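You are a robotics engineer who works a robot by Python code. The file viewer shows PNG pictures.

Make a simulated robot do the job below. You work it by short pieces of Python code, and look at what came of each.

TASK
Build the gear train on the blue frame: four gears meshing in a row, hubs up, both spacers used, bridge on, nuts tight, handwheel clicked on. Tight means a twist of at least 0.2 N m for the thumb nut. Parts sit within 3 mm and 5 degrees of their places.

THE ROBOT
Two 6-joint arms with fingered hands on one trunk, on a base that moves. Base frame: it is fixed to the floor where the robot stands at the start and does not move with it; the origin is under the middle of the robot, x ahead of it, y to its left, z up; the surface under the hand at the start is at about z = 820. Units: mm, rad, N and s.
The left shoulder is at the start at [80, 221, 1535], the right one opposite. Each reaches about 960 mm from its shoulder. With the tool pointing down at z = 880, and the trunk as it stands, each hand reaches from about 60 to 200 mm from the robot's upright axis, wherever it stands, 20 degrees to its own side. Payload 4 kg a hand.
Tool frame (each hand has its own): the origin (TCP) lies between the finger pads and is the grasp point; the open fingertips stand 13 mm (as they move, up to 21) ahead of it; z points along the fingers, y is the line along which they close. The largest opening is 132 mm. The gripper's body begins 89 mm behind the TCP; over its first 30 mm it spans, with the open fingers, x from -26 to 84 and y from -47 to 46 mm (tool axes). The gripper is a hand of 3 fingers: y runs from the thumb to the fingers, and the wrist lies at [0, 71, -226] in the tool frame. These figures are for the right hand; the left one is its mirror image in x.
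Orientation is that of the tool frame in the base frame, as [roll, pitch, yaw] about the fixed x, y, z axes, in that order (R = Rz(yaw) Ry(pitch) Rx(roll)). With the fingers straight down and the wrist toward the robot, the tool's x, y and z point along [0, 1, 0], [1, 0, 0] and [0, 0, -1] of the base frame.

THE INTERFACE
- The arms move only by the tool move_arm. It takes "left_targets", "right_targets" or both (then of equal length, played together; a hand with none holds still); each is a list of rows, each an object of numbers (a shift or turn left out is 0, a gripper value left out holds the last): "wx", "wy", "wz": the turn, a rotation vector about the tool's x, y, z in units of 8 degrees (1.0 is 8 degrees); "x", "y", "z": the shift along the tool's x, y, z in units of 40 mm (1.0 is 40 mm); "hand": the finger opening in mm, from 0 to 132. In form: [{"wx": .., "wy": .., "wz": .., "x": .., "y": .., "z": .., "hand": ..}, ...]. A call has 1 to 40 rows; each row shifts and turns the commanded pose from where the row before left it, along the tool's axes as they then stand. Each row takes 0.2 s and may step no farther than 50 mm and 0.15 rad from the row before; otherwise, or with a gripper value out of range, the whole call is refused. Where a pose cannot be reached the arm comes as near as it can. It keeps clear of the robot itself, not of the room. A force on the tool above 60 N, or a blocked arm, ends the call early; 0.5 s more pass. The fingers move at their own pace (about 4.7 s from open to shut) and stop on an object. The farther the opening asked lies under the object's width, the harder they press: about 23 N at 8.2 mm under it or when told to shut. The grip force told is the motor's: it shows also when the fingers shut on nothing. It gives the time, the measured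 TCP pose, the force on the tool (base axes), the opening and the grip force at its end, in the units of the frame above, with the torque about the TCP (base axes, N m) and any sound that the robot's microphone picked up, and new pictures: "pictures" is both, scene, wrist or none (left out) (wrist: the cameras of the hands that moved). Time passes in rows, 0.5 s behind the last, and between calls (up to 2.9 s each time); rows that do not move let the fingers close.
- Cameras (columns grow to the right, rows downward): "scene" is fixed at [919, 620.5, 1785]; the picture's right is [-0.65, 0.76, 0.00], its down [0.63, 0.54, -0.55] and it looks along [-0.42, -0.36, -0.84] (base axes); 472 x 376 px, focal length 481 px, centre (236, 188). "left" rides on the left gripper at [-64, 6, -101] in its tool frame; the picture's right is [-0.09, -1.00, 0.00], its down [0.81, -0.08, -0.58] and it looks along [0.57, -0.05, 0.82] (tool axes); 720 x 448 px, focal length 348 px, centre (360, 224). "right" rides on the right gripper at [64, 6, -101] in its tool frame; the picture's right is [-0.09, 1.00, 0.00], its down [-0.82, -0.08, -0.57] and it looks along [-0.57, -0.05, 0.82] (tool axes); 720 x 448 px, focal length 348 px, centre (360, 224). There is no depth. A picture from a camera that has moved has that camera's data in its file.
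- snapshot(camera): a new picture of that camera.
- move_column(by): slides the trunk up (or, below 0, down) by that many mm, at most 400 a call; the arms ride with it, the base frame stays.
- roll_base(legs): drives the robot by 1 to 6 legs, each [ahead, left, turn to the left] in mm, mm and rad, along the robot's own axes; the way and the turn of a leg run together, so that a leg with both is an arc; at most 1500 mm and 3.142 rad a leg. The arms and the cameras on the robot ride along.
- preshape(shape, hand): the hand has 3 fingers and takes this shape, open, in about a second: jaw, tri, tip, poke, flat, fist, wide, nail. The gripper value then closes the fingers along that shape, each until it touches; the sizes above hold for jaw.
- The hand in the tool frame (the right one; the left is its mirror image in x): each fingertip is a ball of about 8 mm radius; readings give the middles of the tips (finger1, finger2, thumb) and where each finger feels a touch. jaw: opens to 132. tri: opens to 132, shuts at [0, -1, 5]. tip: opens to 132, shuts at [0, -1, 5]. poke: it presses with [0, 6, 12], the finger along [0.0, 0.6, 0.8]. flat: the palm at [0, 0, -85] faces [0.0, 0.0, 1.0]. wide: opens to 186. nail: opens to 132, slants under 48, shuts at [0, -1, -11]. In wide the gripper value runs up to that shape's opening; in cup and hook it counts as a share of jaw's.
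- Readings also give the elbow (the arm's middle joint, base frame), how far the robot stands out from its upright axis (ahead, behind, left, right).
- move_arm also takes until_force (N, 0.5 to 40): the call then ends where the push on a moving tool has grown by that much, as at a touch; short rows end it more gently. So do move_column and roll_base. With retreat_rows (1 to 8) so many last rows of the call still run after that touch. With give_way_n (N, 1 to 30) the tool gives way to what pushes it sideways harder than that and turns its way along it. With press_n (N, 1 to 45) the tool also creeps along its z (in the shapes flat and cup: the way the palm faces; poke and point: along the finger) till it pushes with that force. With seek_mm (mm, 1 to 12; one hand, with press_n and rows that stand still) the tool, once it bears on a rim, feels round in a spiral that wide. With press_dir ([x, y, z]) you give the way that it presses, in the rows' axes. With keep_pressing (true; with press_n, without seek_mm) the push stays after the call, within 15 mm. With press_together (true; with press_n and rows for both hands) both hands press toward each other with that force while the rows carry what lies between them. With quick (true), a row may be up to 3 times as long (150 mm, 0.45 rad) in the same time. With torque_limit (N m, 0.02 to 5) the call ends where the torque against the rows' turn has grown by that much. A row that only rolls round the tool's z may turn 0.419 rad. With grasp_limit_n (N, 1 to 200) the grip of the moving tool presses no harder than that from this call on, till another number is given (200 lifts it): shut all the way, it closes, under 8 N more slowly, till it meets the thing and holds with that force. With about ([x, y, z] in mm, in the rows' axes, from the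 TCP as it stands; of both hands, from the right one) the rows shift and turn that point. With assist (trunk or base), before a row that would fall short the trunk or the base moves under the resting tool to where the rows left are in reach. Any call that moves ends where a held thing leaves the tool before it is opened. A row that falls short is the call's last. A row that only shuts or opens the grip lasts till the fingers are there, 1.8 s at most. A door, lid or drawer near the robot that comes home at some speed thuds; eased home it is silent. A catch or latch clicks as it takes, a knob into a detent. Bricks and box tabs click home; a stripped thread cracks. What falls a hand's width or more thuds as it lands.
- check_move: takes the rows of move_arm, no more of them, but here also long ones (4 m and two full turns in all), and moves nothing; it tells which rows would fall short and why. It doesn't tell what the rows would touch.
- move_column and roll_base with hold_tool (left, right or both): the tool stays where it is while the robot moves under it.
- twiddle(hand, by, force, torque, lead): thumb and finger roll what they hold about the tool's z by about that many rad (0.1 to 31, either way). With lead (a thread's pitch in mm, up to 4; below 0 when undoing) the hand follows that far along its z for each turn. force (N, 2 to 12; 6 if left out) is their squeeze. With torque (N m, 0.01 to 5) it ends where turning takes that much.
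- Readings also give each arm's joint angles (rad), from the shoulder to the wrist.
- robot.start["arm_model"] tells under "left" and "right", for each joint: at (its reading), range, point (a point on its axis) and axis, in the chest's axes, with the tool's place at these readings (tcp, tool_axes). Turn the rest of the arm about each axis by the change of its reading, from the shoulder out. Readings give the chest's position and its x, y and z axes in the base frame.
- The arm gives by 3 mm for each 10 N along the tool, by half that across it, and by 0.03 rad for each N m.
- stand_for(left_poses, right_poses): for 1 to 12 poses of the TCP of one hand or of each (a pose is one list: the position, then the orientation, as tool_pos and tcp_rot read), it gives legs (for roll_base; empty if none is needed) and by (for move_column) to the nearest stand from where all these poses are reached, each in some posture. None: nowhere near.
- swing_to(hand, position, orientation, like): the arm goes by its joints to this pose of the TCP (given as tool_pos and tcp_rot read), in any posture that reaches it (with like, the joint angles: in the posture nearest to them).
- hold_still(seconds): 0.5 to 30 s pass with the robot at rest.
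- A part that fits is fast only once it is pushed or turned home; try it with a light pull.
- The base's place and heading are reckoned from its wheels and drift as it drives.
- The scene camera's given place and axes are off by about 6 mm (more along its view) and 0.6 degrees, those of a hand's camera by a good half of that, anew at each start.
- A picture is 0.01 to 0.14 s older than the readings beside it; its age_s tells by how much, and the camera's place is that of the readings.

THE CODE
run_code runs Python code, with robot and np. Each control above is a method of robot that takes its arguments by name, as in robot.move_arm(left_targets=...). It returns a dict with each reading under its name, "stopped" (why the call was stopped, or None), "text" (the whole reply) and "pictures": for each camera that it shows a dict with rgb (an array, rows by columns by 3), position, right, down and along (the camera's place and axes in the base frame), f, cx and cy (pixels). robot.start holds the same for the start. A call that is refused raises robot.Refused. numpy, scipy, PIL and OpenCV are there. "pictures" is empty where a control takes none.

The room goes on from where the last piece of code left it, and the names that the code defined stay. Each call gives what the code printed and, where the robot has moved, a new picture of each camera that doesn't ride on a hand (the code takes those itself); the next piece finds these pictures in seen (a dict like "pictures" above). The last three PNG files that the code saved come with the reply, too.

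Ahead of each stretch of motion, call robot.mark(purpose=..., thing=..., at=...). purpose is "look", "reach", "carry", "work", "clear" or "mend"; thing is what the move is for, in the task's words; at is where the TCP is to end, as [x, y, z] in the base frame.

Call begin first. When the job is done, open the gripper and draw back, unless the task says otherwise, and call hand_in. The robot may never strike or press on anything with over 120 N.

Request:
begin()

```text
The code runs in /workdir/runs/start0.
t: 0.0
left_tool_pos: [728.5, 221.3, 1004.7]
left_tcp_rot: [2.643, 0.002, 1.571]
left_force: [0.6, 0.1, 0.4]
left_ft_torque: [0.01, -0.05, 0.03]
left_opening: 132.1
left_gripper_force: 0.3
left_shape: jaw
left_fingertips: [[-12.9, 73.9, 5.1], [11.8, 74.0, 5.5], [-0.3, -75.3, 4.4]]
left_joint angles: [0.0, 0.641, 0.0, 0.988, 0.0, -1.824, 0.0]
left_elbow: [333.5, 223.5, 1254.5]
right_tool_pos: [560.7, 91.1, 985.5]
right_tcp_rot: [-3.14, 0.001, 1.571]
right_force: [-0.7, 0.1, 0.3]
right_ft_torque: [0.0, 0.07, -0.02]
right_opening: 131.8
right_gripper_force: 0.0
right_shape: jaw
right_fingertips: [[12.5, 73.9, 5.1], [-12.0, 73.7, 5.0], [0.2, -75.1, 3.5]]
right_joint angles: [-0.517, 0.806, 0.0, 0.613, 0.36, -2.021, 0.574]
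right_elbow: [339.3, -73.5, 1305.7]
trunk travel left (down, up): [-787.0, 53.0]
robot x, y, heading: [2.2, 2.3, -0.001]
stands out: [807.0, 290.0, 294.0, 317.0]
chest position: [5.1, 1.6, 1533.8]
chest axes: [[1.0, 0.0, -0.0035], [0.0, 1.0, -0.0009], [0.0035, 0.0009, 1.0]]
at 0 s; pictures: scene
```

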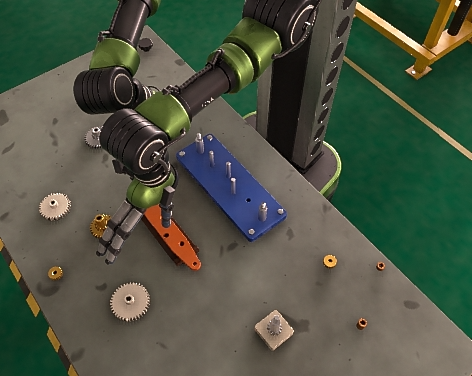

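```python
import numpy as np, cv2, json
from PIL import Image
print(robot.start.keys())
print(robot.start['arm_model'])
P={}
for c in ['scene','left','right']:
    r=robot.snapshot(camera=c)
    p=r['pictures'][c]; P[c]=p
    print(c,{k:v for k,v in p.items() if k!='rgb'})
im=Image.fromarray(P['scene']['rgb']); im.resize((472*3,376*3),Image.LANCZOS).save('scene.png')
for c in ['left','right']:
    Image.fromarray(P[c]['rgb']).resize((1440,896),Image.LANCZOS).save(c+'.png')
```

```text
dict_keys(['stopped', 'text', 't', 'left_tool_pos', 'left_tcp_rot', 'left_force', 'left_ft_torque', 'left_opening', 'left_gripper_force', 'left_shape', 'left_fingertips', 'left_joint angles', 'left_elbow', 'right_tool_pos', 'right_tcp_rot', 'right_force', 'right_ft_torque', 'right_opening', 'right_gripper_force', 'right_shape', 'right_fingertips', 'right_joint angles', 'right_elbow', 'trunk travel left (down, up)', 'robot x, y, heading', 'stands out', 'chest position', 'chest axes', 'pictures', 'arm_model'])
{'left': {'at': [0.0, 0.64071, 0.0, 0.98733, 0.0, -1.82387, 0.0], 'range': [[-1.8675, 1.8675], [-1.15192, 2.16421], [0.0, 0.0], [0.03491, 2.56563], [-2.86234, 2.86234], [-2.00713, 2.00713], [-3.00197, 3.00197]], 'point': [[74.2, 219.4, 104.2], [74.6, 219.5, 0.6], [142.1, 219.5, -89.3], [330.1, 219.7, -276.4], [441.6, 219.7, -307.7], [673.8, 219.7, -293.5], [660.4, 219.8, -362.3]], 'axis': [[-0.0035, -0.0009, 1.0], [0.0, -1.0, -0.0009], [0.0, 0.0, 0.0], [0.0, -1.0, -0.0009], [-0.9982, 0.0001, -0.0607], [0.0, -1.0, -0.0009], [0.191, -0.0009, 0.9816]], 'slides': [False, False, False, False, False, False, False], 'tcp': [721.3, 219.9, -525.2], 'tool_axes': [[0.0, 1.0, 0.0009], [0.8747, -0.0005, 0.4846], [0.4846, 0.0008, -0.8747]]}, 'right': {'at': [-0.51697, 0.80687, 0.0, 0.61296, 0.35954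, -2.02127, 0.57369], 'range': [[-1.8675, 1.8675], [-1.15192, 2.16421], [0.0, 0.0], [0.03491, 2.56563], [-2.86234, 2.86234], [-2.00713, 2.00713], [-3.00197, 3.00197]], 'point': [[74.2, -222.3, 103.8], [74.6, -222.2, 0.2], [145.5, -182.0, -77.3], [333.6, -75.2, -230.8], [422.9, -24.5, -284.4], [622.9, 89.2, -318.6], [578.2, 89.3, -372.4]], 'axis': [[0.0035, 0.0009, -1.0], [0.4943, -0.8693, 0.001], [0.0, 0.0, 0.0], [0.4943, -0.8693, 0.001], [0.8599, 0.4888, -0.147], [0.4179, -0.8396, -0.3471], [-0.6383, 0.0005, -0.7698]], 'slides': [False, False, False, False, False, False, False], 'tcp': [553.5, 89.4, -544.6], 'tool_axes': [[-0.0001, 1.0, 0.0008], [1.0, 0.0001, 0.0059], [0.0059, 0.0008, -1.0]]}}
scene {'position': array([ 919. ,  620.5, 1785. ]), 'right': array([-0.6521,  0.7581,  0.    ]), 'down': array([ 0.6332,  0.5446, -0.55  ]), 'along': array([-0.4169, -0.3586, -0.8352]), 'f': 481.2, 'cx': 236.0, 'cy': 188.0, 'age_s': 0.061}
left {'position': array([ 685.1,  156. , 1095.8]), 'right': array([-0.8743, -0.0924, -0.4767]), 'down': array([-0.3408,  0.816 ,  0.467 ]), 'along': array([ 0.3458,  0.5707, -0.7448]), 'f': 347.7, 'cx': 360.0, 'cy': 224.0, 'age_s': 0.054}
right {'position': array([ 565.6,  156.1, 1087.1]), 'right': array([ 0.9958, -0.0914, -0.0014]), 'down': array([-0.0738, -0.8137,  0.5765]), 'along': array([-0.0539, -0.5741, -0.817 ]), 'f': 347.7, 'cx': 360.0, 'cy': 224.0, 'age_s': 0.025}
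at 0 s; pictures: scene.png, left.png, right.png
```

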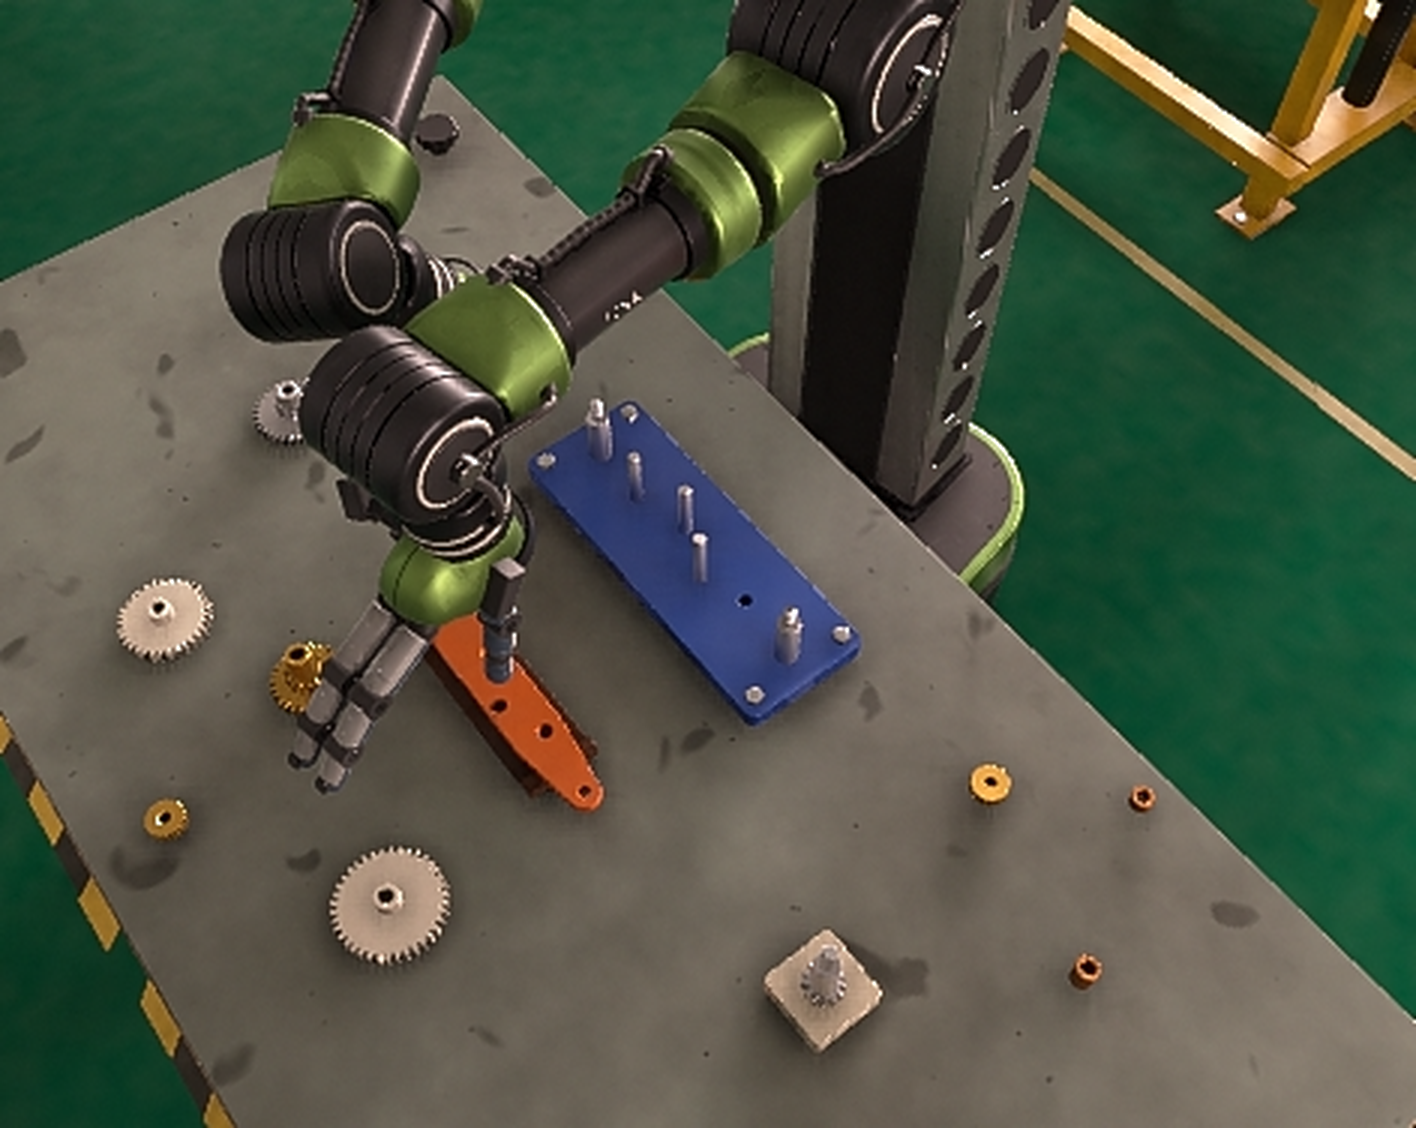

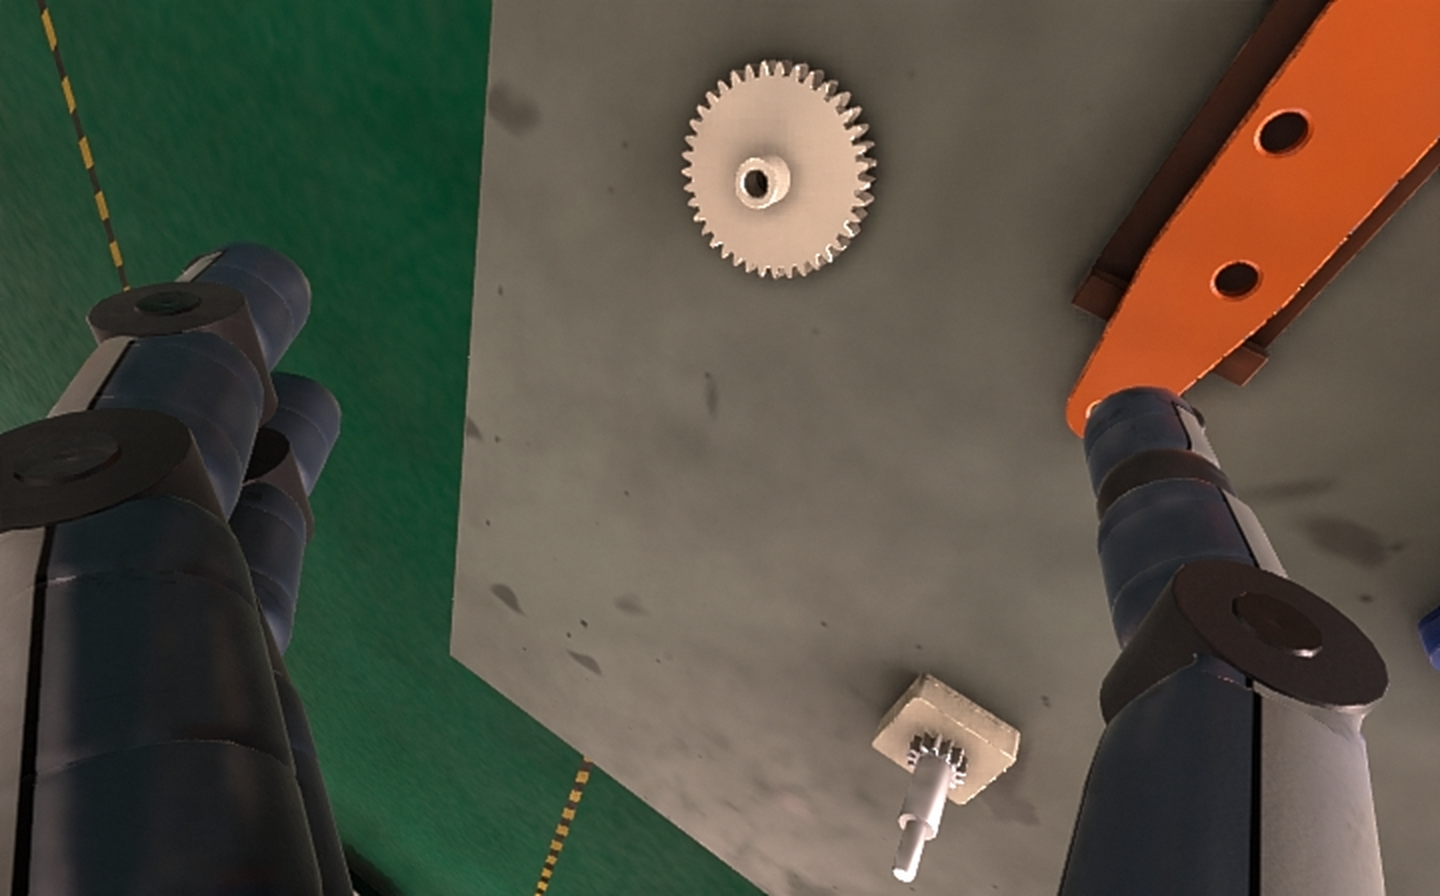

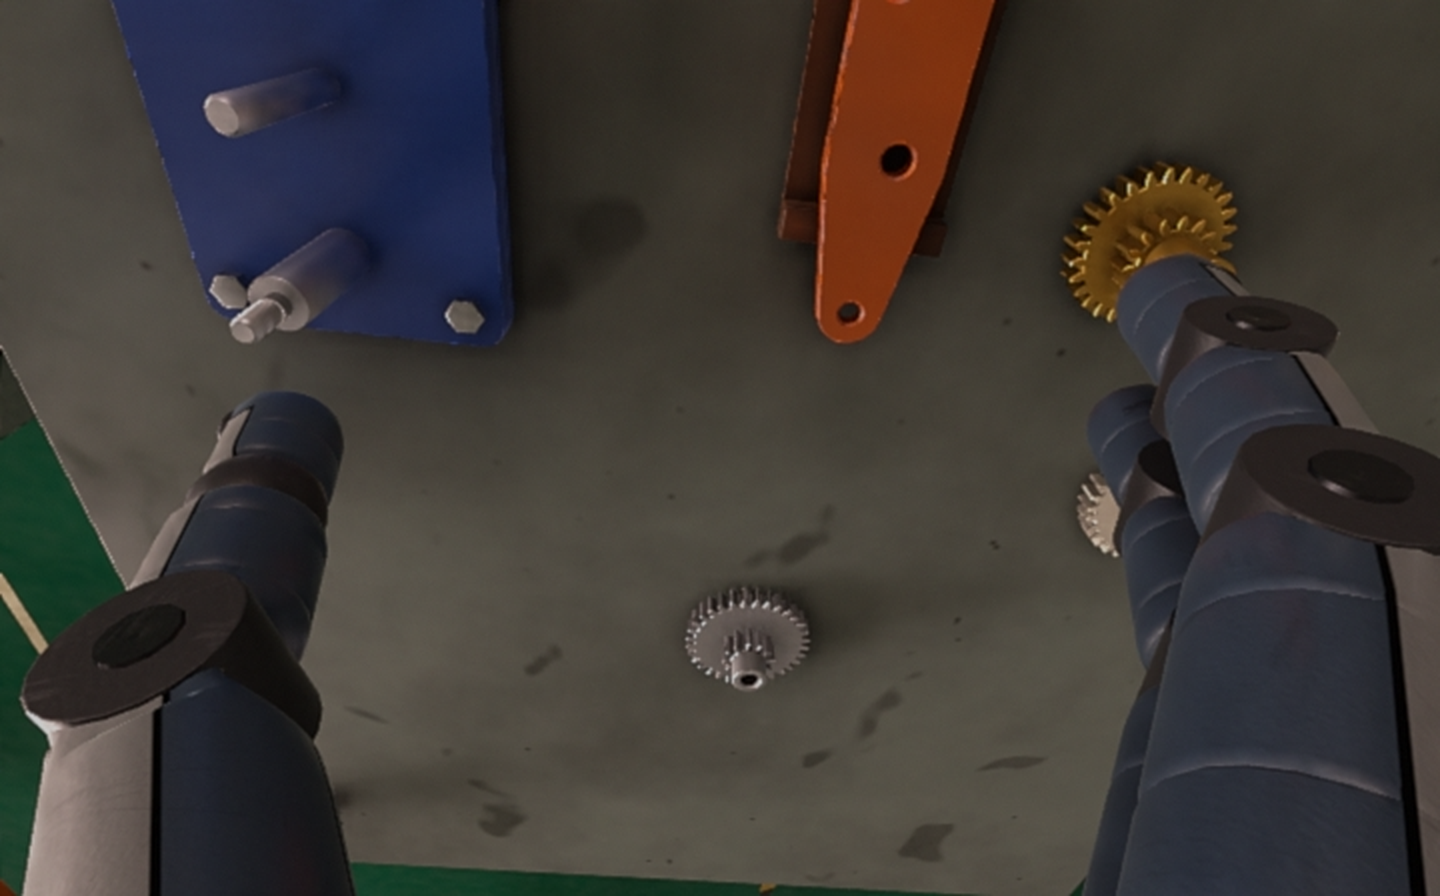

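```python
from scipy.spatial.transform import Rotation as Rot
np.set_printoptions(precision=2,suppress=True,linewidth=160)
def ray(p,u,v):
    d=p['along']+p['right']*(u-p['cx'])/p['f']+p['down']*(v-p['cy'])/p['f']
    return p['position'].astype(float),d/np.linalg.norm(d)
def onz(p,u,v,z):
    o,d=ray(p,u,v); return o+d*(z-o[2])/d[2]
def proj(p,X):
    X=np.asarray(X,float)-p['position']
    z=X@p['along']
    return np.stack([p['cx']+p['f']*(X@p['right'])/z,p['cy']+p['f']*(X@p['down'])/z],-1)
def tri(obs):
    A=np.zeros((3,3));b=np.zeros(3)
    for p,u,v in obs:
        o,d=ray(p,u,v);M=np.eye(3)-np.outer(d,d);A+=M;b+=M@o
    X=np.linalg.solve(A,b)
    return X,[proj(p,X)-[u,v] for p,u,v in obs]
def crop(p,x0,y0,x1,y1,s,name,gamma=1.0,grid=True):
    a=p['rgb'][y0:y1,x0:x1]
    a=(255*(a/255.)**gamma).astype(np.uint8)
    a=cv2.resize(a,None,fx=s,fy=s,interpolation=cv2.INTER_CUBIC).copy()
    if grid:
        st=10 if s>=6 else 20 if s>=3 else 50
        for x in range((x0//st+1)*st,x1,st):
            X=int((x-x0)*s); cv2.line(a,(X,0),(X,8),(255,255,0),1); cv2.putText(a,str(x),(X-12,20),0,0.4,(255,255,0),1)
        for y in range((y0//st+1)*st,y1,st):
            Y=int((y-y0)*s); cv2.line(a,(0,Y),(8,Y),(255,255,0),1); cv2.putText(a,str(y),(10,Y+4),0,0.4,(255,255,0),1)
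    if name: Image.fromarray(a).save(name)
    return a
S=P['scene']
pts={'bigwhite':(390,905,828),'white2':(165,617,828),'gold':(305,678,828),'steel':(285,415,828),'nut1':(165,818,830),'nut2':(990,782,830),'sp1':(1142,797,830),'sp2':(1087,967,840),'pinion':(823,985,845),'wheel':(437,130,840),
'hole':(745,600,832),'postL':(787,657,832),'pin1':(700,578,832),'pin2':(686,528,832),'pin3':(636,496,832),'postR':(601,455,832),'brL':(585,791,845),
'b1':(629,412,835),'b2':(546,460,835),'b3':(842,633,835),'b4':(755,694,835),'e1':(440,75,820),'e2':(1416,1020,820),'e3':(0,715,820),'e4':(235,1128,820)}
for k,(u,v,z) in pts.items(): print(k,onz(S,u/3,v/3,z))
print(tri([(S,386/3,896/3),(P['left'],756/2,182/2)]))
print(tri([(S,289/3,389/3),(P['right'],748/2,680/2)]))
print(tri([(S,546/3,460/3),(P['right'],463/2,317/2)]))
print(tri([(S,629/3,412/3),(P['right'],227/2,292/2)]))
print(tri([(S,634/3,456/3),(P['right'],221/2,115/2)]))
print(tri([(S,597/3,403/3),(P['right'],243/2,330/2)]))
crop(S,160,120,300,250,8,'a.png')
crop(P['left'],330,20,450,150,8,'b.png')
crop(P['left'],420,325,530,448,8,'c.png')
```

```text
bigwhite [796.36 226.89 828.  ]
white2 [753.01 -77.35 828.  ]
gold [717.66  46.25 828.  ]
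steel [ 561.03 -162.56  828.  ]
nut1 [857.31  59.03 830.  ]
nut2 [452.38 487.1  830.  ]
sp1 [391.1  576.28 830.  ]
sp2 [525.86 613.3  840.  ]
pinion [650.68 488.9  845.  ]
wheel [ 234.99 -317.15  840.  ]
hole [449.95 254.99 832.  ]
postL [468.25 311.79 832.  ]
pin1 [457.38 215.14 832.  ]
pin2 [428.57 175.33 832.  ]
pin3 [431.25 123.49 832.  ]
postR [419.04  73.07 832.  ]
brL [652.03 276.24 845.  ]
b1 [371.6   61.43 835.  ]
b2 [454.09  43.86 835.  ]
b3 [425.89 331.36 835.  ]
b4 [509.77 314.61 835.  ]
e1 [ 160.07 -396.43  820.  ]
e2 [405.67 797.66 820.  ]
e3 [ 885.65 -107.46  820.  ]
e4 [959.57 258.22 820.  ]
(array([797.62, 224.9 , 843.8 ]), [array([-1.22,  0.15]), array([2.12, 2.49])])
(array([ 551.19, -158.73,  855.75]), [array([-0.  ,  0.15]), array([-0.16,  0.23])])
(array([470.69,  65.34, 870.34]), [array([ 0.22, -0.13]), array([1.01, 0.05])])
(array([387.54,  77.66, 861.57]), [array([0.01, 0.31]), array([-0.68,  0.79])])
(array([443.32, 136.18, 906.52]), [array([-0.13,  0.41]), array([-1.86,  0.85])])
(array([428.93,  85.33, 916.16]), [array([0.05, 0.52]), array([-1.24,  1.78])])
at 0 s; pictures: a.png, b.png, c.png
```

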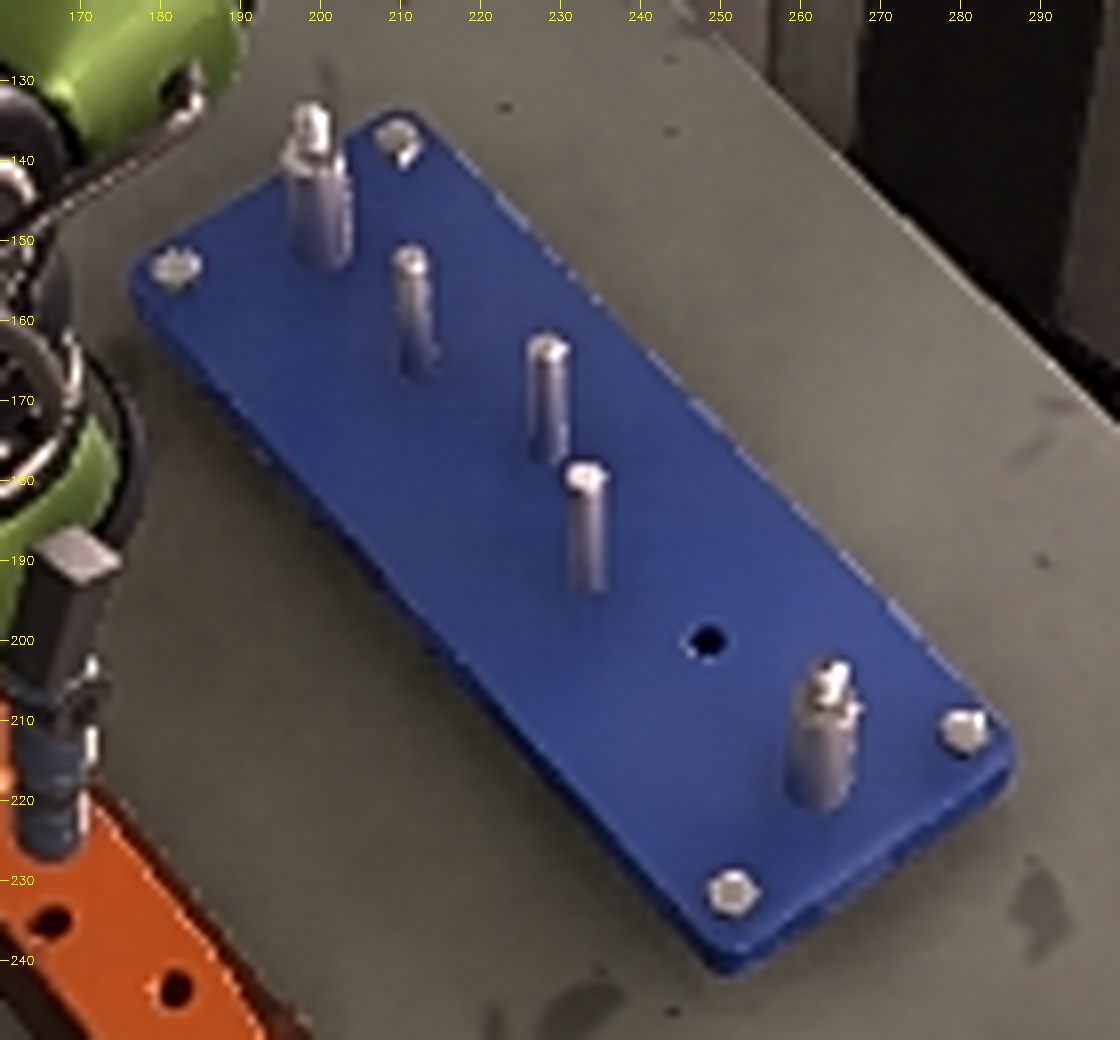

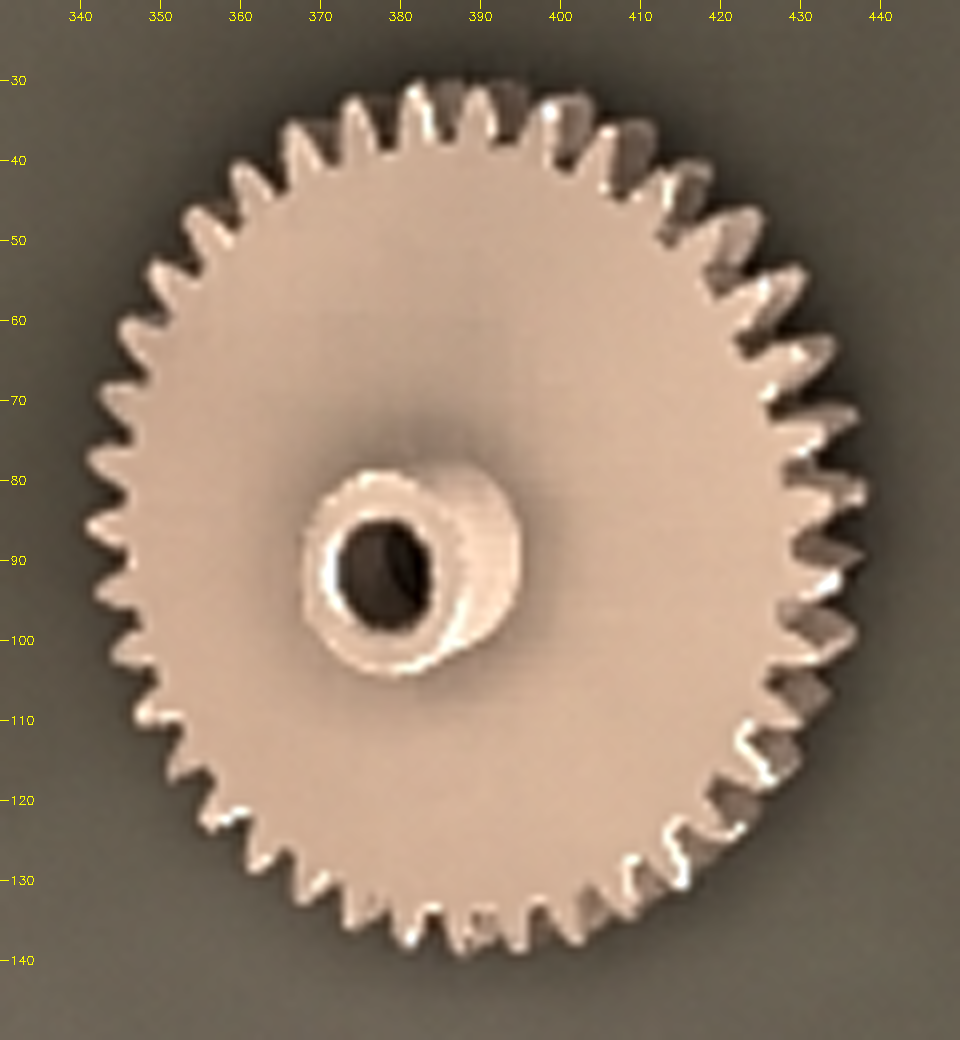

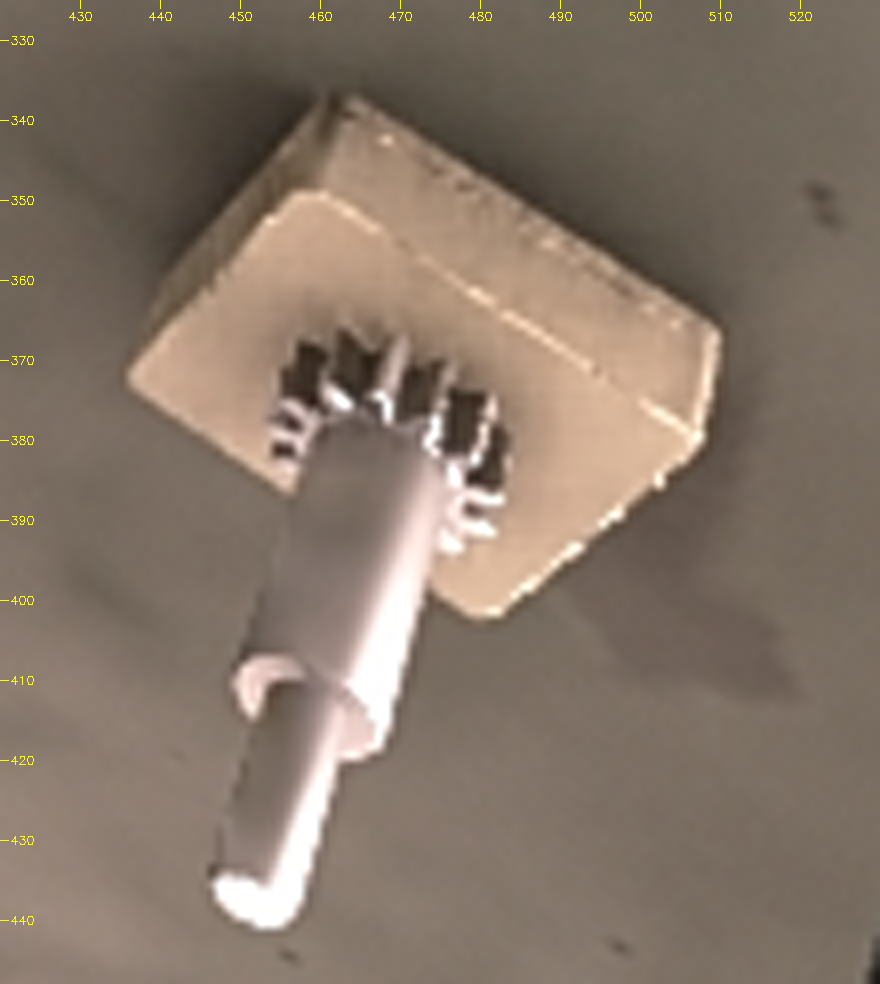

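```python
def top(p,c,z,half,s=8,name=None,gamma=1.0,grid=10):
    # top view: picture up = +x, picture left = +y
    n=int(2*half*s)
    a=(np.arange(n)+.5)/s-half
    Y,X=np.meshgrid(c[1]-a,c[0]-a)
    uv=proj(p,np.stack([X,Y,np.full_like(X,z)],-1))-0.5
    im=cv2.remap(p['rgb'],uv[...,0].astype(np.float32),uv[...,1].astype(np.float32),cv2.INTER_CUBIC)
    im=(255*(im/255.)**gamma).astype(np.uint8).copy()
    if grid:
        for x in range(int(np.ceil((c[0]-half)/grid))*grid,int(c[0]+half),grid):
            r=int((c[0]+half-x)*s); cv2.line(im,(0,r),(8,r),(255,255,0),1); cv2.putText(im,str(x),(10,r+4),0,0.4,(255,255,0),1)
        for y in range(int(np.ceil((c[1]-half)/grid))*grid,int(c[1]+half),grid):
            r=int((c[1]+half-y)*s); cv2.line(im,(r,0),(r,8),(255,255,0),1); cv2.putText(im,str(y),(r-12,20),0,0.4,(255,255,0),1)
    if name: Image.fromarray(im).save(name)
    return im
R_=P['right'];L_=P['left']
print(onz(L_,386,86,828),onz(R_,374,320,828),onz(R_,579,125,828))
a=top(L_,onz(L_,386,86,828),828,50,6); b=top(R_,onz(R_,374,320,828),828,50,6,gamma=.7); c=top(R_,onz(R_,579,125,828),828,50,6,gamma=.7); d=top(S,[753,-77],828,50,6)
Image.fromarray(np.vstack([np.hstack([a,b]),np.hstack([c,d])])).save('a.png')
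ims=[top(S,c,z,50,4) for c,z in [([796,227],828),([753,-77],828),([717,46],828),([561,-162],828),([857,59],830),([452,487],830),([391,576],828),([525,613],828),([650,489],845),([235,-317],840),([640,230],845),([450,270],845)]]
Image.fromarray(np.vstack([np.hstack(ims[i:i+4]) for i in (0,4,8)])).save('b.png')
ims=[crop(S,int(u/3)-20,int(v/3)-20,int(u/3)+20,int(v/3)+20,10,None,0.8) for u,v in [(165,818),(990,782),(1142,797),(1087,967),(823,985),(437,130)]]
Image.fromarray(np.vstack([np.hstack(ims[i:i+3]) for i in (0,3)])).save('c.png')
```

```text
[800.36 222.53 828.  ] [ 552.14 -159.93  828.  ] [722.41  50.57 828.  ]
at 0 s; pictures: a.png, b.png, c.png
```

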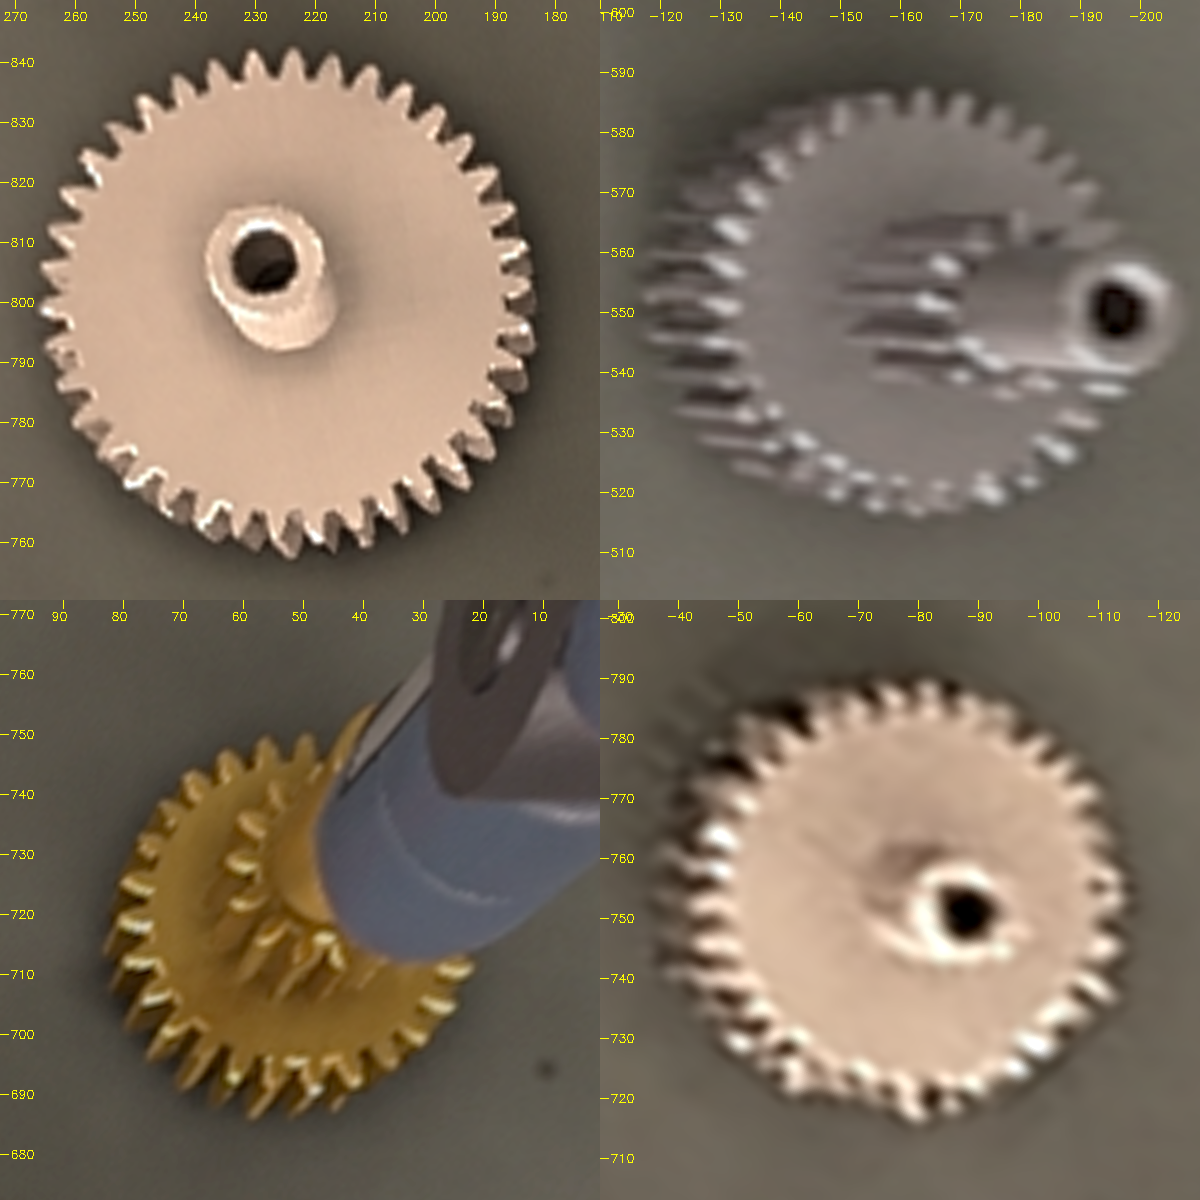

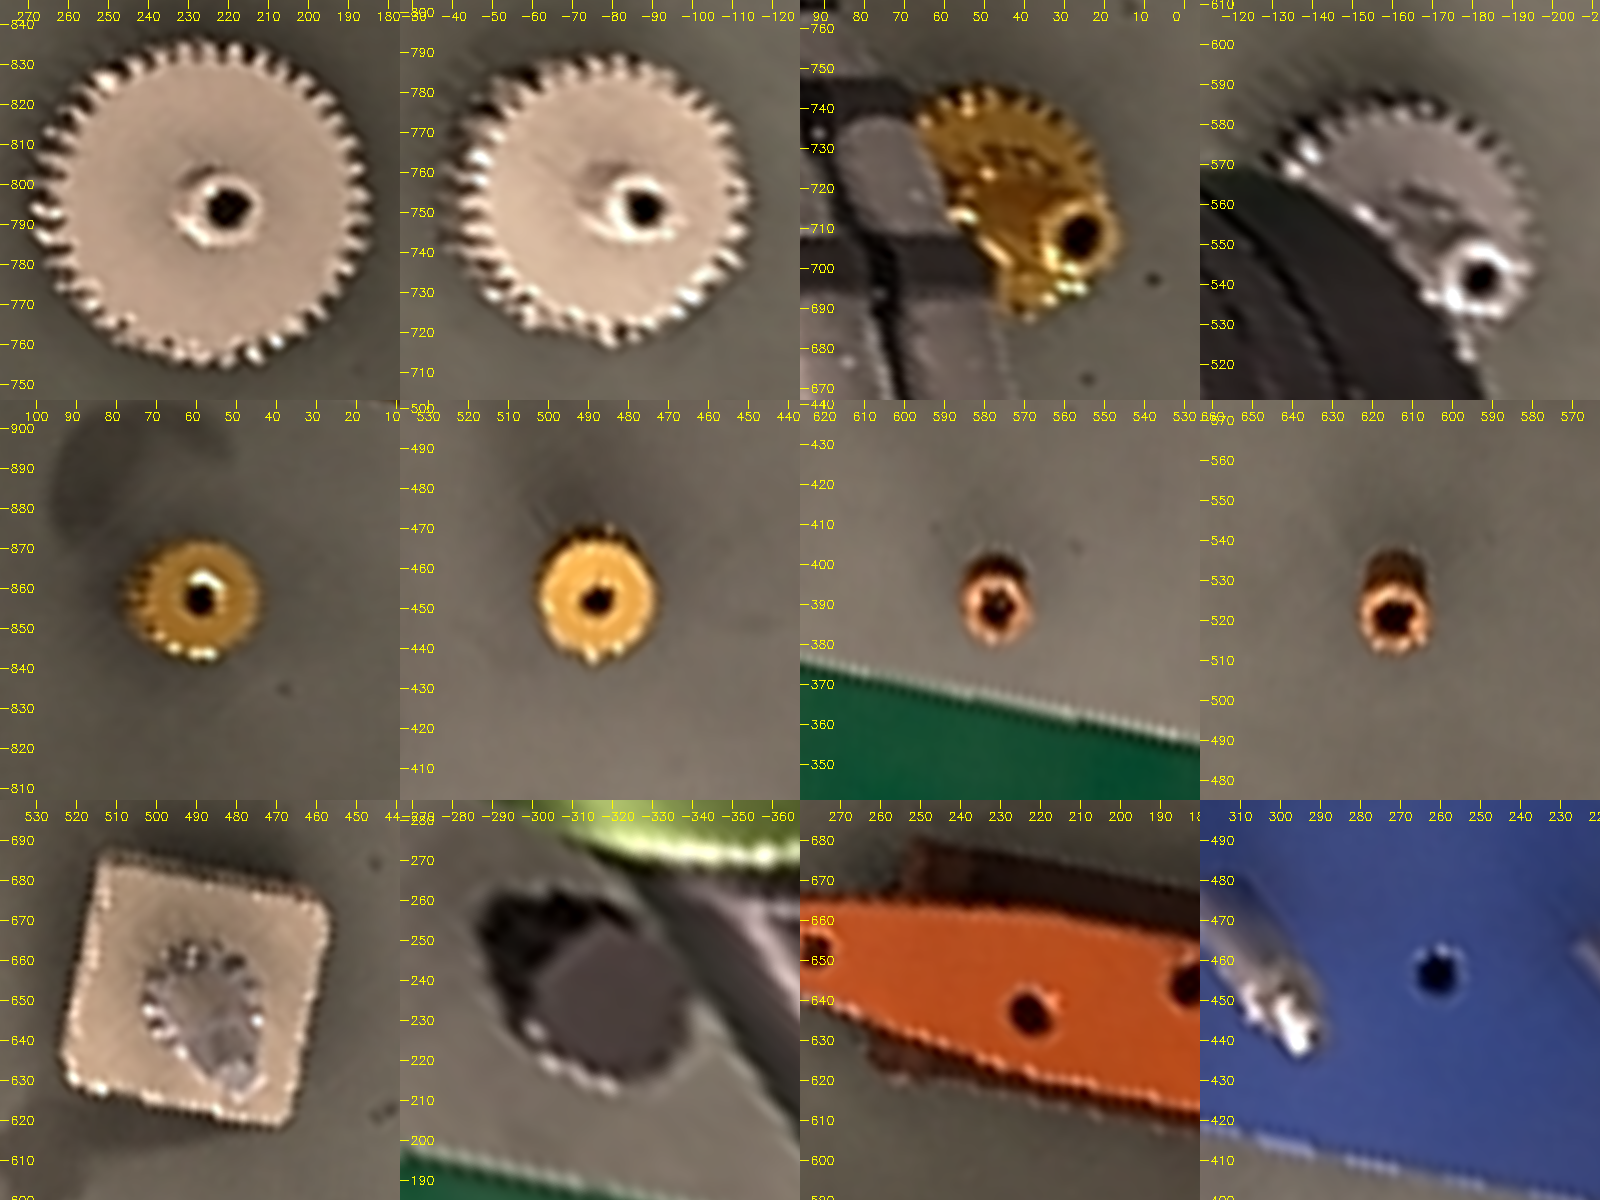

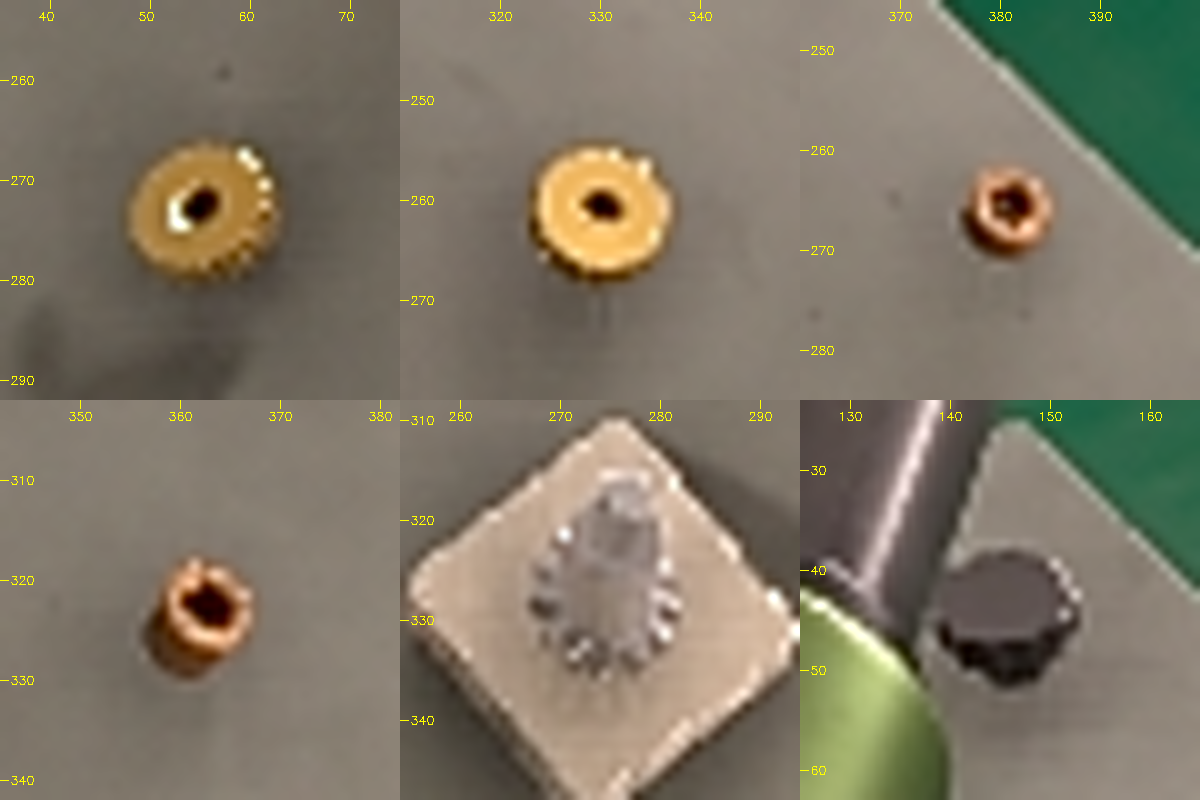

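```python
from scipy.optimize import least_squares
AM=robot.start['arm_model']
ST=robot.start
def fk(h,q,full=False):
    m=AM[h]; T=np.eye(4); pts=[]
    for i in range(7):
        ax=np.array(m['axis'][i]); pt=np.array(m['point'][i])
        pts.append(T[:3,:3]@pt+T[:3,3])
        if np.linalg.norm(ax)<.5: continue
        Rm=Rot.from_rotvec(ax/np.linalg.norm(ax)*(q[i]-m['at'][i])).as_matrix()
        A=np.eye(4);A[:3,:3]=Rm;A[:3,3]=pt-Rm@pt
        T=T@A
    p=T[:3,:3]@np.array(m['tcp'])+T[:3,3]; Rm=T[:3,:3]@np.array(m['tool_axes']).T
    return (p,Rm,pts) if full else (p,Rm)
def Rdown(a):  # a: degrees about base z from the start orientation (tool y ahead)
    return Rot.from_euler('z',a,degrees=True).as_matrix()@np.array([[0,1,0],[1,0,0],[0,0,-1.]])
IDX=[0,1,3,4,5,6]
def ik(h,p,Rm,q0,chest=np.array([5.1,1.6,1533.8]),lim=True):
    m=AM[h]; rg=np.array(m['range'])[IDX]
    pc=np.asarray(p,float)-chest
    def f(x):
        q=np.zeros(7);q[IDX]=x
        a,b=fk(h,q)
        return np.r_[(a-pc)/200,Rot.from_matrix(b@Rm.T).as_rotvec()]
    x0=np.clip(np.array(q0,float)[IDX],rg[:,0]+1e-3,rg[:,1]-1e-3)
    s=least_squares(f,x0,bounds=(rg[:,0],rg[:,1]),max_nfev=40)
    q=np.zeros(7);q[IDX]=s.x
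    return q,np.linalg.norm(s.fun)*200
for h in ['left','right']:
    p,Rm=fk(h,ST[h+'_joint angles']); print(p+ST['chest position'],ST[h+'_tool_pos'])
import time
t=time.time()
def scan(h,p,dz,dx=0,dy=0,yaws=range(-180,181,30)):
    out=[]
    for a in yaws:
        best=None
        for q5 in (0,1.2,-1.2):
            q,e=ik(h,p,Rdown(a),[0,.6,0,.8,q5,-1.2,0],np.array([5.1+dx,1.6+dy,1533.8+dz]))
            if e<1: best=q;break
        out.append('%d:'%a+('--' if best is None else '(%.1f %.1f %.1f %.1f)'%tuple(best[3:])))
    return ' '.join(out)
for dz in (0,-100):
  print('dz',dz)
  for h,n,p in [('left','sp1',[391,576,830]),('left','pin2',[435,180,880]),('left','pinion',[650,489,880]),('left','white',[800,224,840]),('right','pin2',[435,180,880]),('right','gold',[720,48,850]),('right','nut1',[857,59,830])]:
    print(h,n,scan(h,p,dz))
print(time.time()-t)
```

```text
[ 726.69  221.5  1009.04] [728.5, 221.3, 1004.7]
[558.19  90.88 988.71] [560.7, 91.1, 985.5]
dz 0
left sp1 -180:(1.2 -2.5 1.0 -1.3) -150:(1.2 -2.8 0.7 -0.6) -120:(1.3 -0.2 -0.7 -2.8) -90:(1.2 -0.6 -0.9 -2.0) -60:(1.0 -0.7 -1.3 -1.5) -30:(0.8 -0.7 -1.5 -1.1) 0:(0.6 -0.5 -1.7 -0.7) 30:(0.2 -0.2 -1.6 -0.2) 60:-- 90:(0.5 0.4 -1.7 0.6) 120:(0.8 0.6 -1.6 1.0) 150:(1.0 0.7 -1.3 1.4) 180:(1.2 -2.5 1.0 -1.3)
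left pin2 -180:(1.8 -0.1 -0.8 -2.9) -150:(1.7 -0.5 -1.1 -2.2) -120:(1.6 -0.7 -1.4 -1.7) -90:(1.5 -0.7 -1.7 -1.3) -60:(1.4 -0.5 -2.0 -0.9) -30:-- 0:-- 30:-- 60:(1.5 0.6 -1.9 1.1) 90:(1.6 0.7 -1.6 1.5) 120:(1.7 0.7 -1.2 1.9) 150:(1.7 0.4 -0.9 2.5) 180:(1.8 -0.1 -0.8 -2.9)
left pinion -180:(0.5 0.5 -0.6 2.3) -150:(0.6 -0.1 -0.6 -3.0) -120:(0.4 -0.7 -0.7 -2.0) -90:-- -60:-- -30:-- 0:-- 30:-- 60:-- 90:-- 120:-- 150:-- 180:(0.5 0.5 -0.6 2.3)
left white -180:-- -150:-- -120:-- -90:-- -60:-- -30:-- 0:-- 30:-- 60:-- 90:-- 120:-- 150:-- 180:--
right pin2 -180:(1.1 2.5 1.1 1.2) -150:(1.2 2.8 0.8 0.5) -120:(1.2 0.2 -0.8 2.8) -90:(1.1 0.6 -1.0 2.1) -60:(1.0 0.7 -1.3 1.6) -30:(0.7 0.7 -1.5 1.1) 0:-- 30:-- 60:-- 90:-- 120:(0.6 -0.6 -1.6 -1.0) 150:(0.9 -0.7 -1.4 -1.5) 180:(1.1 2.5 1.1 1.2)
right gold -180:-- -150:-- -120:-- -90:-- -60:-- -30:-- 0:-- 30:-- 60:-- 90:-- 120:-- 150:-- 180:--
right nut1 -180:-- -150:-- -120:-- -90:-- -60:-- -30:-- 0:-- 30:-- 60:-- 90:-- 120:-- 150:-- 180:--
dz -100
left sp1 -180:(1.5 0.6 -1.3 2.1) -150:(1.6 -2.9 1.0 -0.5) -120:(1.6 -0.2 -1.0 -2.9) -90:(1.5 -0.5 -1.2 -2.2) -60:(1.4 -0.7 -1.5 -1.7) -30:(1.3 -0.7 -1.8 -1.3) 0:-- 30:-- 60:-- 90:-- 120:(1.2 0.6 -1.9 1.2) 150:(1.4 0.7 -1.6 1.6) 180:(1.5 0.6 -1.3 2.1)
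left pin2 -180:(2.1 -0.1 -1.1 -3.0) -150:(2.0 -0.5 -1.3 -2.4) -120:(1.9 -0.7 -1.6 -1.9) -90:(1.8 -0.7 -2.0 -1.5) -60:-- -30:-- 0:-- 30:-- 60:-- 90:(1.9 0.7 -1.8 1.7) 120:(2.0 0.6 -1.5 2.1) 150:(2.0 0.3 -1.2 2.6) 180:(2.1 -0.1 -1.1 -3.0)
left pinion -180:(1.1 0.4 -1.0 2.5) -150:-- -120:(1.0 -0.5 -1.1 -2.3) -90:(0.8 -0.7 -1.3 -1.8) -60:(0.3 -0.7 -1.5 -1.2) -30:-- 0:-- 30:-- 60:-- 90:-- 120:(0.6 0.7 -1.5 1.4) 150:(0.9 0.6 -1.2 2.0) 180:(1.1 0.4 -1.0 2.5)
left white -180:-- -150:-- -120:-- -90:-- -60:-- -30:-- 0:-- 30:-- 60:-- 90:-- 120:-- 150:-- 180:--
right pin2 -180:(1.4 2.6 1.3 1.0) -150:(1.5 -0.3 -1.1 -2.7) -120:(1.5 0.2 -1.1 2.9) -90:(1.5 0.5 -1.3 2.3) -60:(1.3 0.7 -1.5 1.8) -30:(1.1 0.7 -1.8 1.4) 0:-- 30:-- 60:-- 90:-- 120:(1.1 -0.7 -1.9 -1.3) 150:(1.3 -0.7 -1.6 -1.7) 180:(1.4 2.6 1.3 1.0)
right gold -180:-- -150:(0.3 0.2 -0.5 2.9) -120:-- -90:-- -60:-- -30:-- 0:-- 30:-- 60:-- 90:-- 120:-- 150:-- 180:--
right nut1 -180:-- -150:-- -120:-- -90:-- -60:-- -30:-- 0:-- 30:-- 60:-- 90:-- 120:-- 150:-- 180:--
8.905006885528564
at 0 s; pictures: none, as the robot has not moved
```

```python
crop(S,235,0,375,215,5,'a.png',0.6)
def pose(p,a): return list(map(float,p))+list(Rot.from_matrix(Rdown(a)).as_euler('xyz'))
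for L,Rr in [([pose([391,576,830],-90),pose([525,613,830],-100),pose([650,489,880],-120),pose([800,224,840],-150),pose([435,180,950],-165)],[pose([857,59,828],160),pose([720,48,850],150),pose([552,-160,850],120),pose([445,192,950],168),pose([235,-317,840],30)]),
   (None,[pose([857,59,828],160)]),(None,[pose([957,59,828],160)]),(None,[pose([1057,59,828],160)]),(None,[pose([1157,59,828],160)]),([pose([857,59,828],-160)],None)]:
    kw={}
    if L: kw['left_poses']=L
    if Rr: kw['right_poses']=Rr
    try: print(robot.stand_for(**kw)['text'])
    except Exception as e: print(e)
```

```text
legs: [[300.0, 300.0, 0.0]]
by: 0.0
legs: [[225.0, 75.0, 0.0]]
by: -300.0
legs: [[300.0, 225.0, 0.0]]
by: -300.0
legs: [[300.0, 375.0, 0.0], [0.0, 0.0, 0.262]]
by: -400.0
legs: [[300.0, 375.0, 0.0], [0.0, 0.0, 0.262]]
by: -400.0
legs: [[150.0, 0.0, 0.0], [0.0, 0.0, -0.262]]
by: -300.0
at 0 s; pictures: scene, a.png
```

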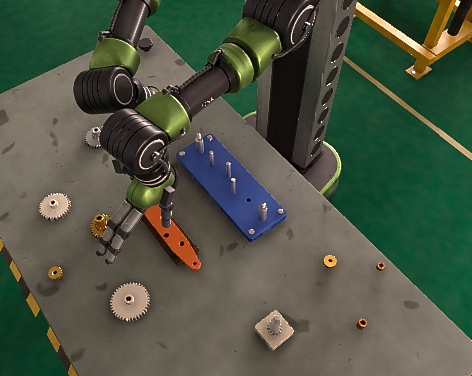

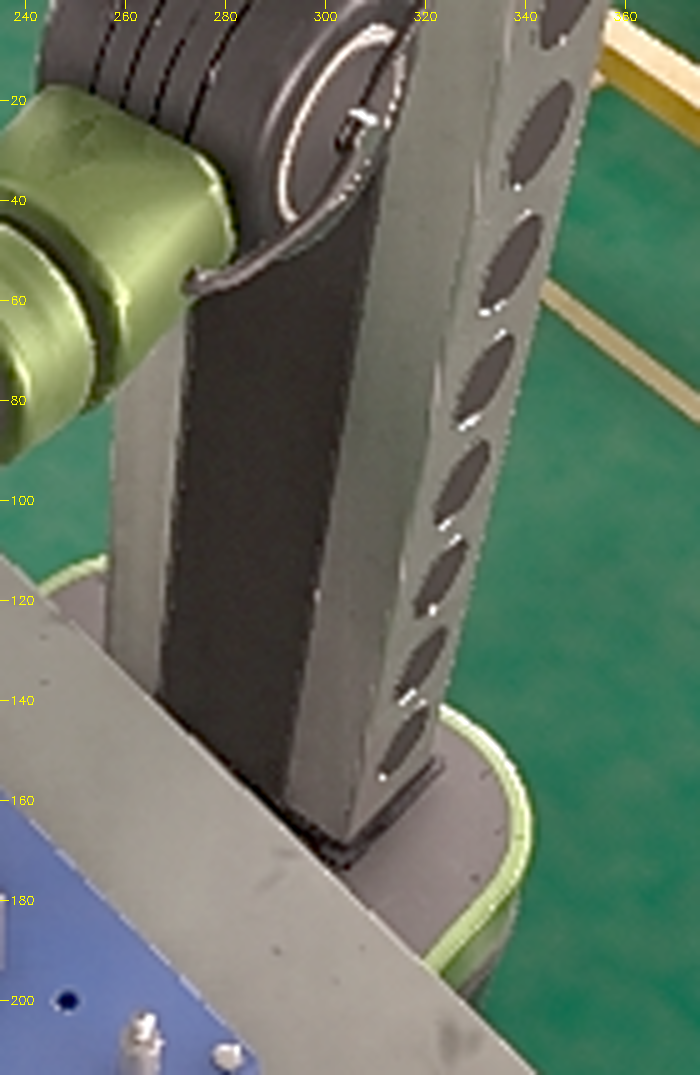

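```python
print([onz(S,304,167,z) for z in (250,300,350)])
def rv(ax,t): return Rot.from_rotvec(np.array(ax,float)*t).as_matrix()
KM={}
for h in ['left','right']:
    m=AM[h]; p0,R0,pts=fk(h,np.zeros(7),True)
    # axes at zero
    T=np.eye(3);axs=[]
    for i in range(7):
        ax=np.array(m['axis'][i]); axs.append(T@ax)
        if np.linalg.norm(ax)>.5: T=T@rv(ax/np.linalg.norm(ax),-m['at'][i])
    KM[h]=dict(p0=p0,R0=R0,pts=pts,axs=axs,w=R0.T@(pts[5]-p0))
    print(h,p0,R0,np.array(pts),np.array(axs),KM[h]['w'],sep='\n')
```

```text
[array([-96.55,  99.68, 250.  ]), array([-63.47, 116.64, 300.  ]), array([-30.39, 133.61, 350.  ])]
left
[ 168.79  220.27 -934.38]
[[-0.    0.76  0.65]
 [ 1.   -0.    0.  ]
 [ 0.    0.65 -0.76]]
[[  74.2   219.4   104.2 ]
 [  74.6   219.5     0.6 ]
 [  74.97  219.52 -111.82]
 [ 113.85  219.79 -374.19]
 [  76.22  219.86 -483.72]
 [  77.11  220.08 -716.35]
 [  77.35  220.18 -786.44]]
[[-0. -0.  1.]
 [ 0. -1. -0.]
 [ 0.  0.  0.]
 [ 0. -1. -0.]
 [-0. -0.  1.]
 [ 0. -1. -0.]
 [-0. -0.  1.]]
[   0.01   70.73 -225.69]
right
[ 168.66 -221.38 -934.79]
[[-0.    0.76  0.65]
 [ 1.   -0.    0.  ]
 [ 0.    0.65 -0.76]]
[[  74.2  -222.3   103.8 ]
 [  74.6  -222.22    0.2 ]
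 [  75.02 -222.15 -112.27]
 [ 113.8  -221.91 -374.65]
 [  76.26 -221.83 -484.23]
 [  77.05 -221.62 -716.82]
 [  77.26 -221.47 -786.77]]
[[ 0.  0. -1.]
 [ 0. -1. -0.]
 [ 0.  0.  0.]
 [ 0. -1. -0.]
 [ 0.  0. -1.]
 [ 0. -1. -0.]
 [ 0.  0. -1.]]
[  -0.05   70.7  -225.62]
at 0 s; pictures: none, as the robot has not moved
```

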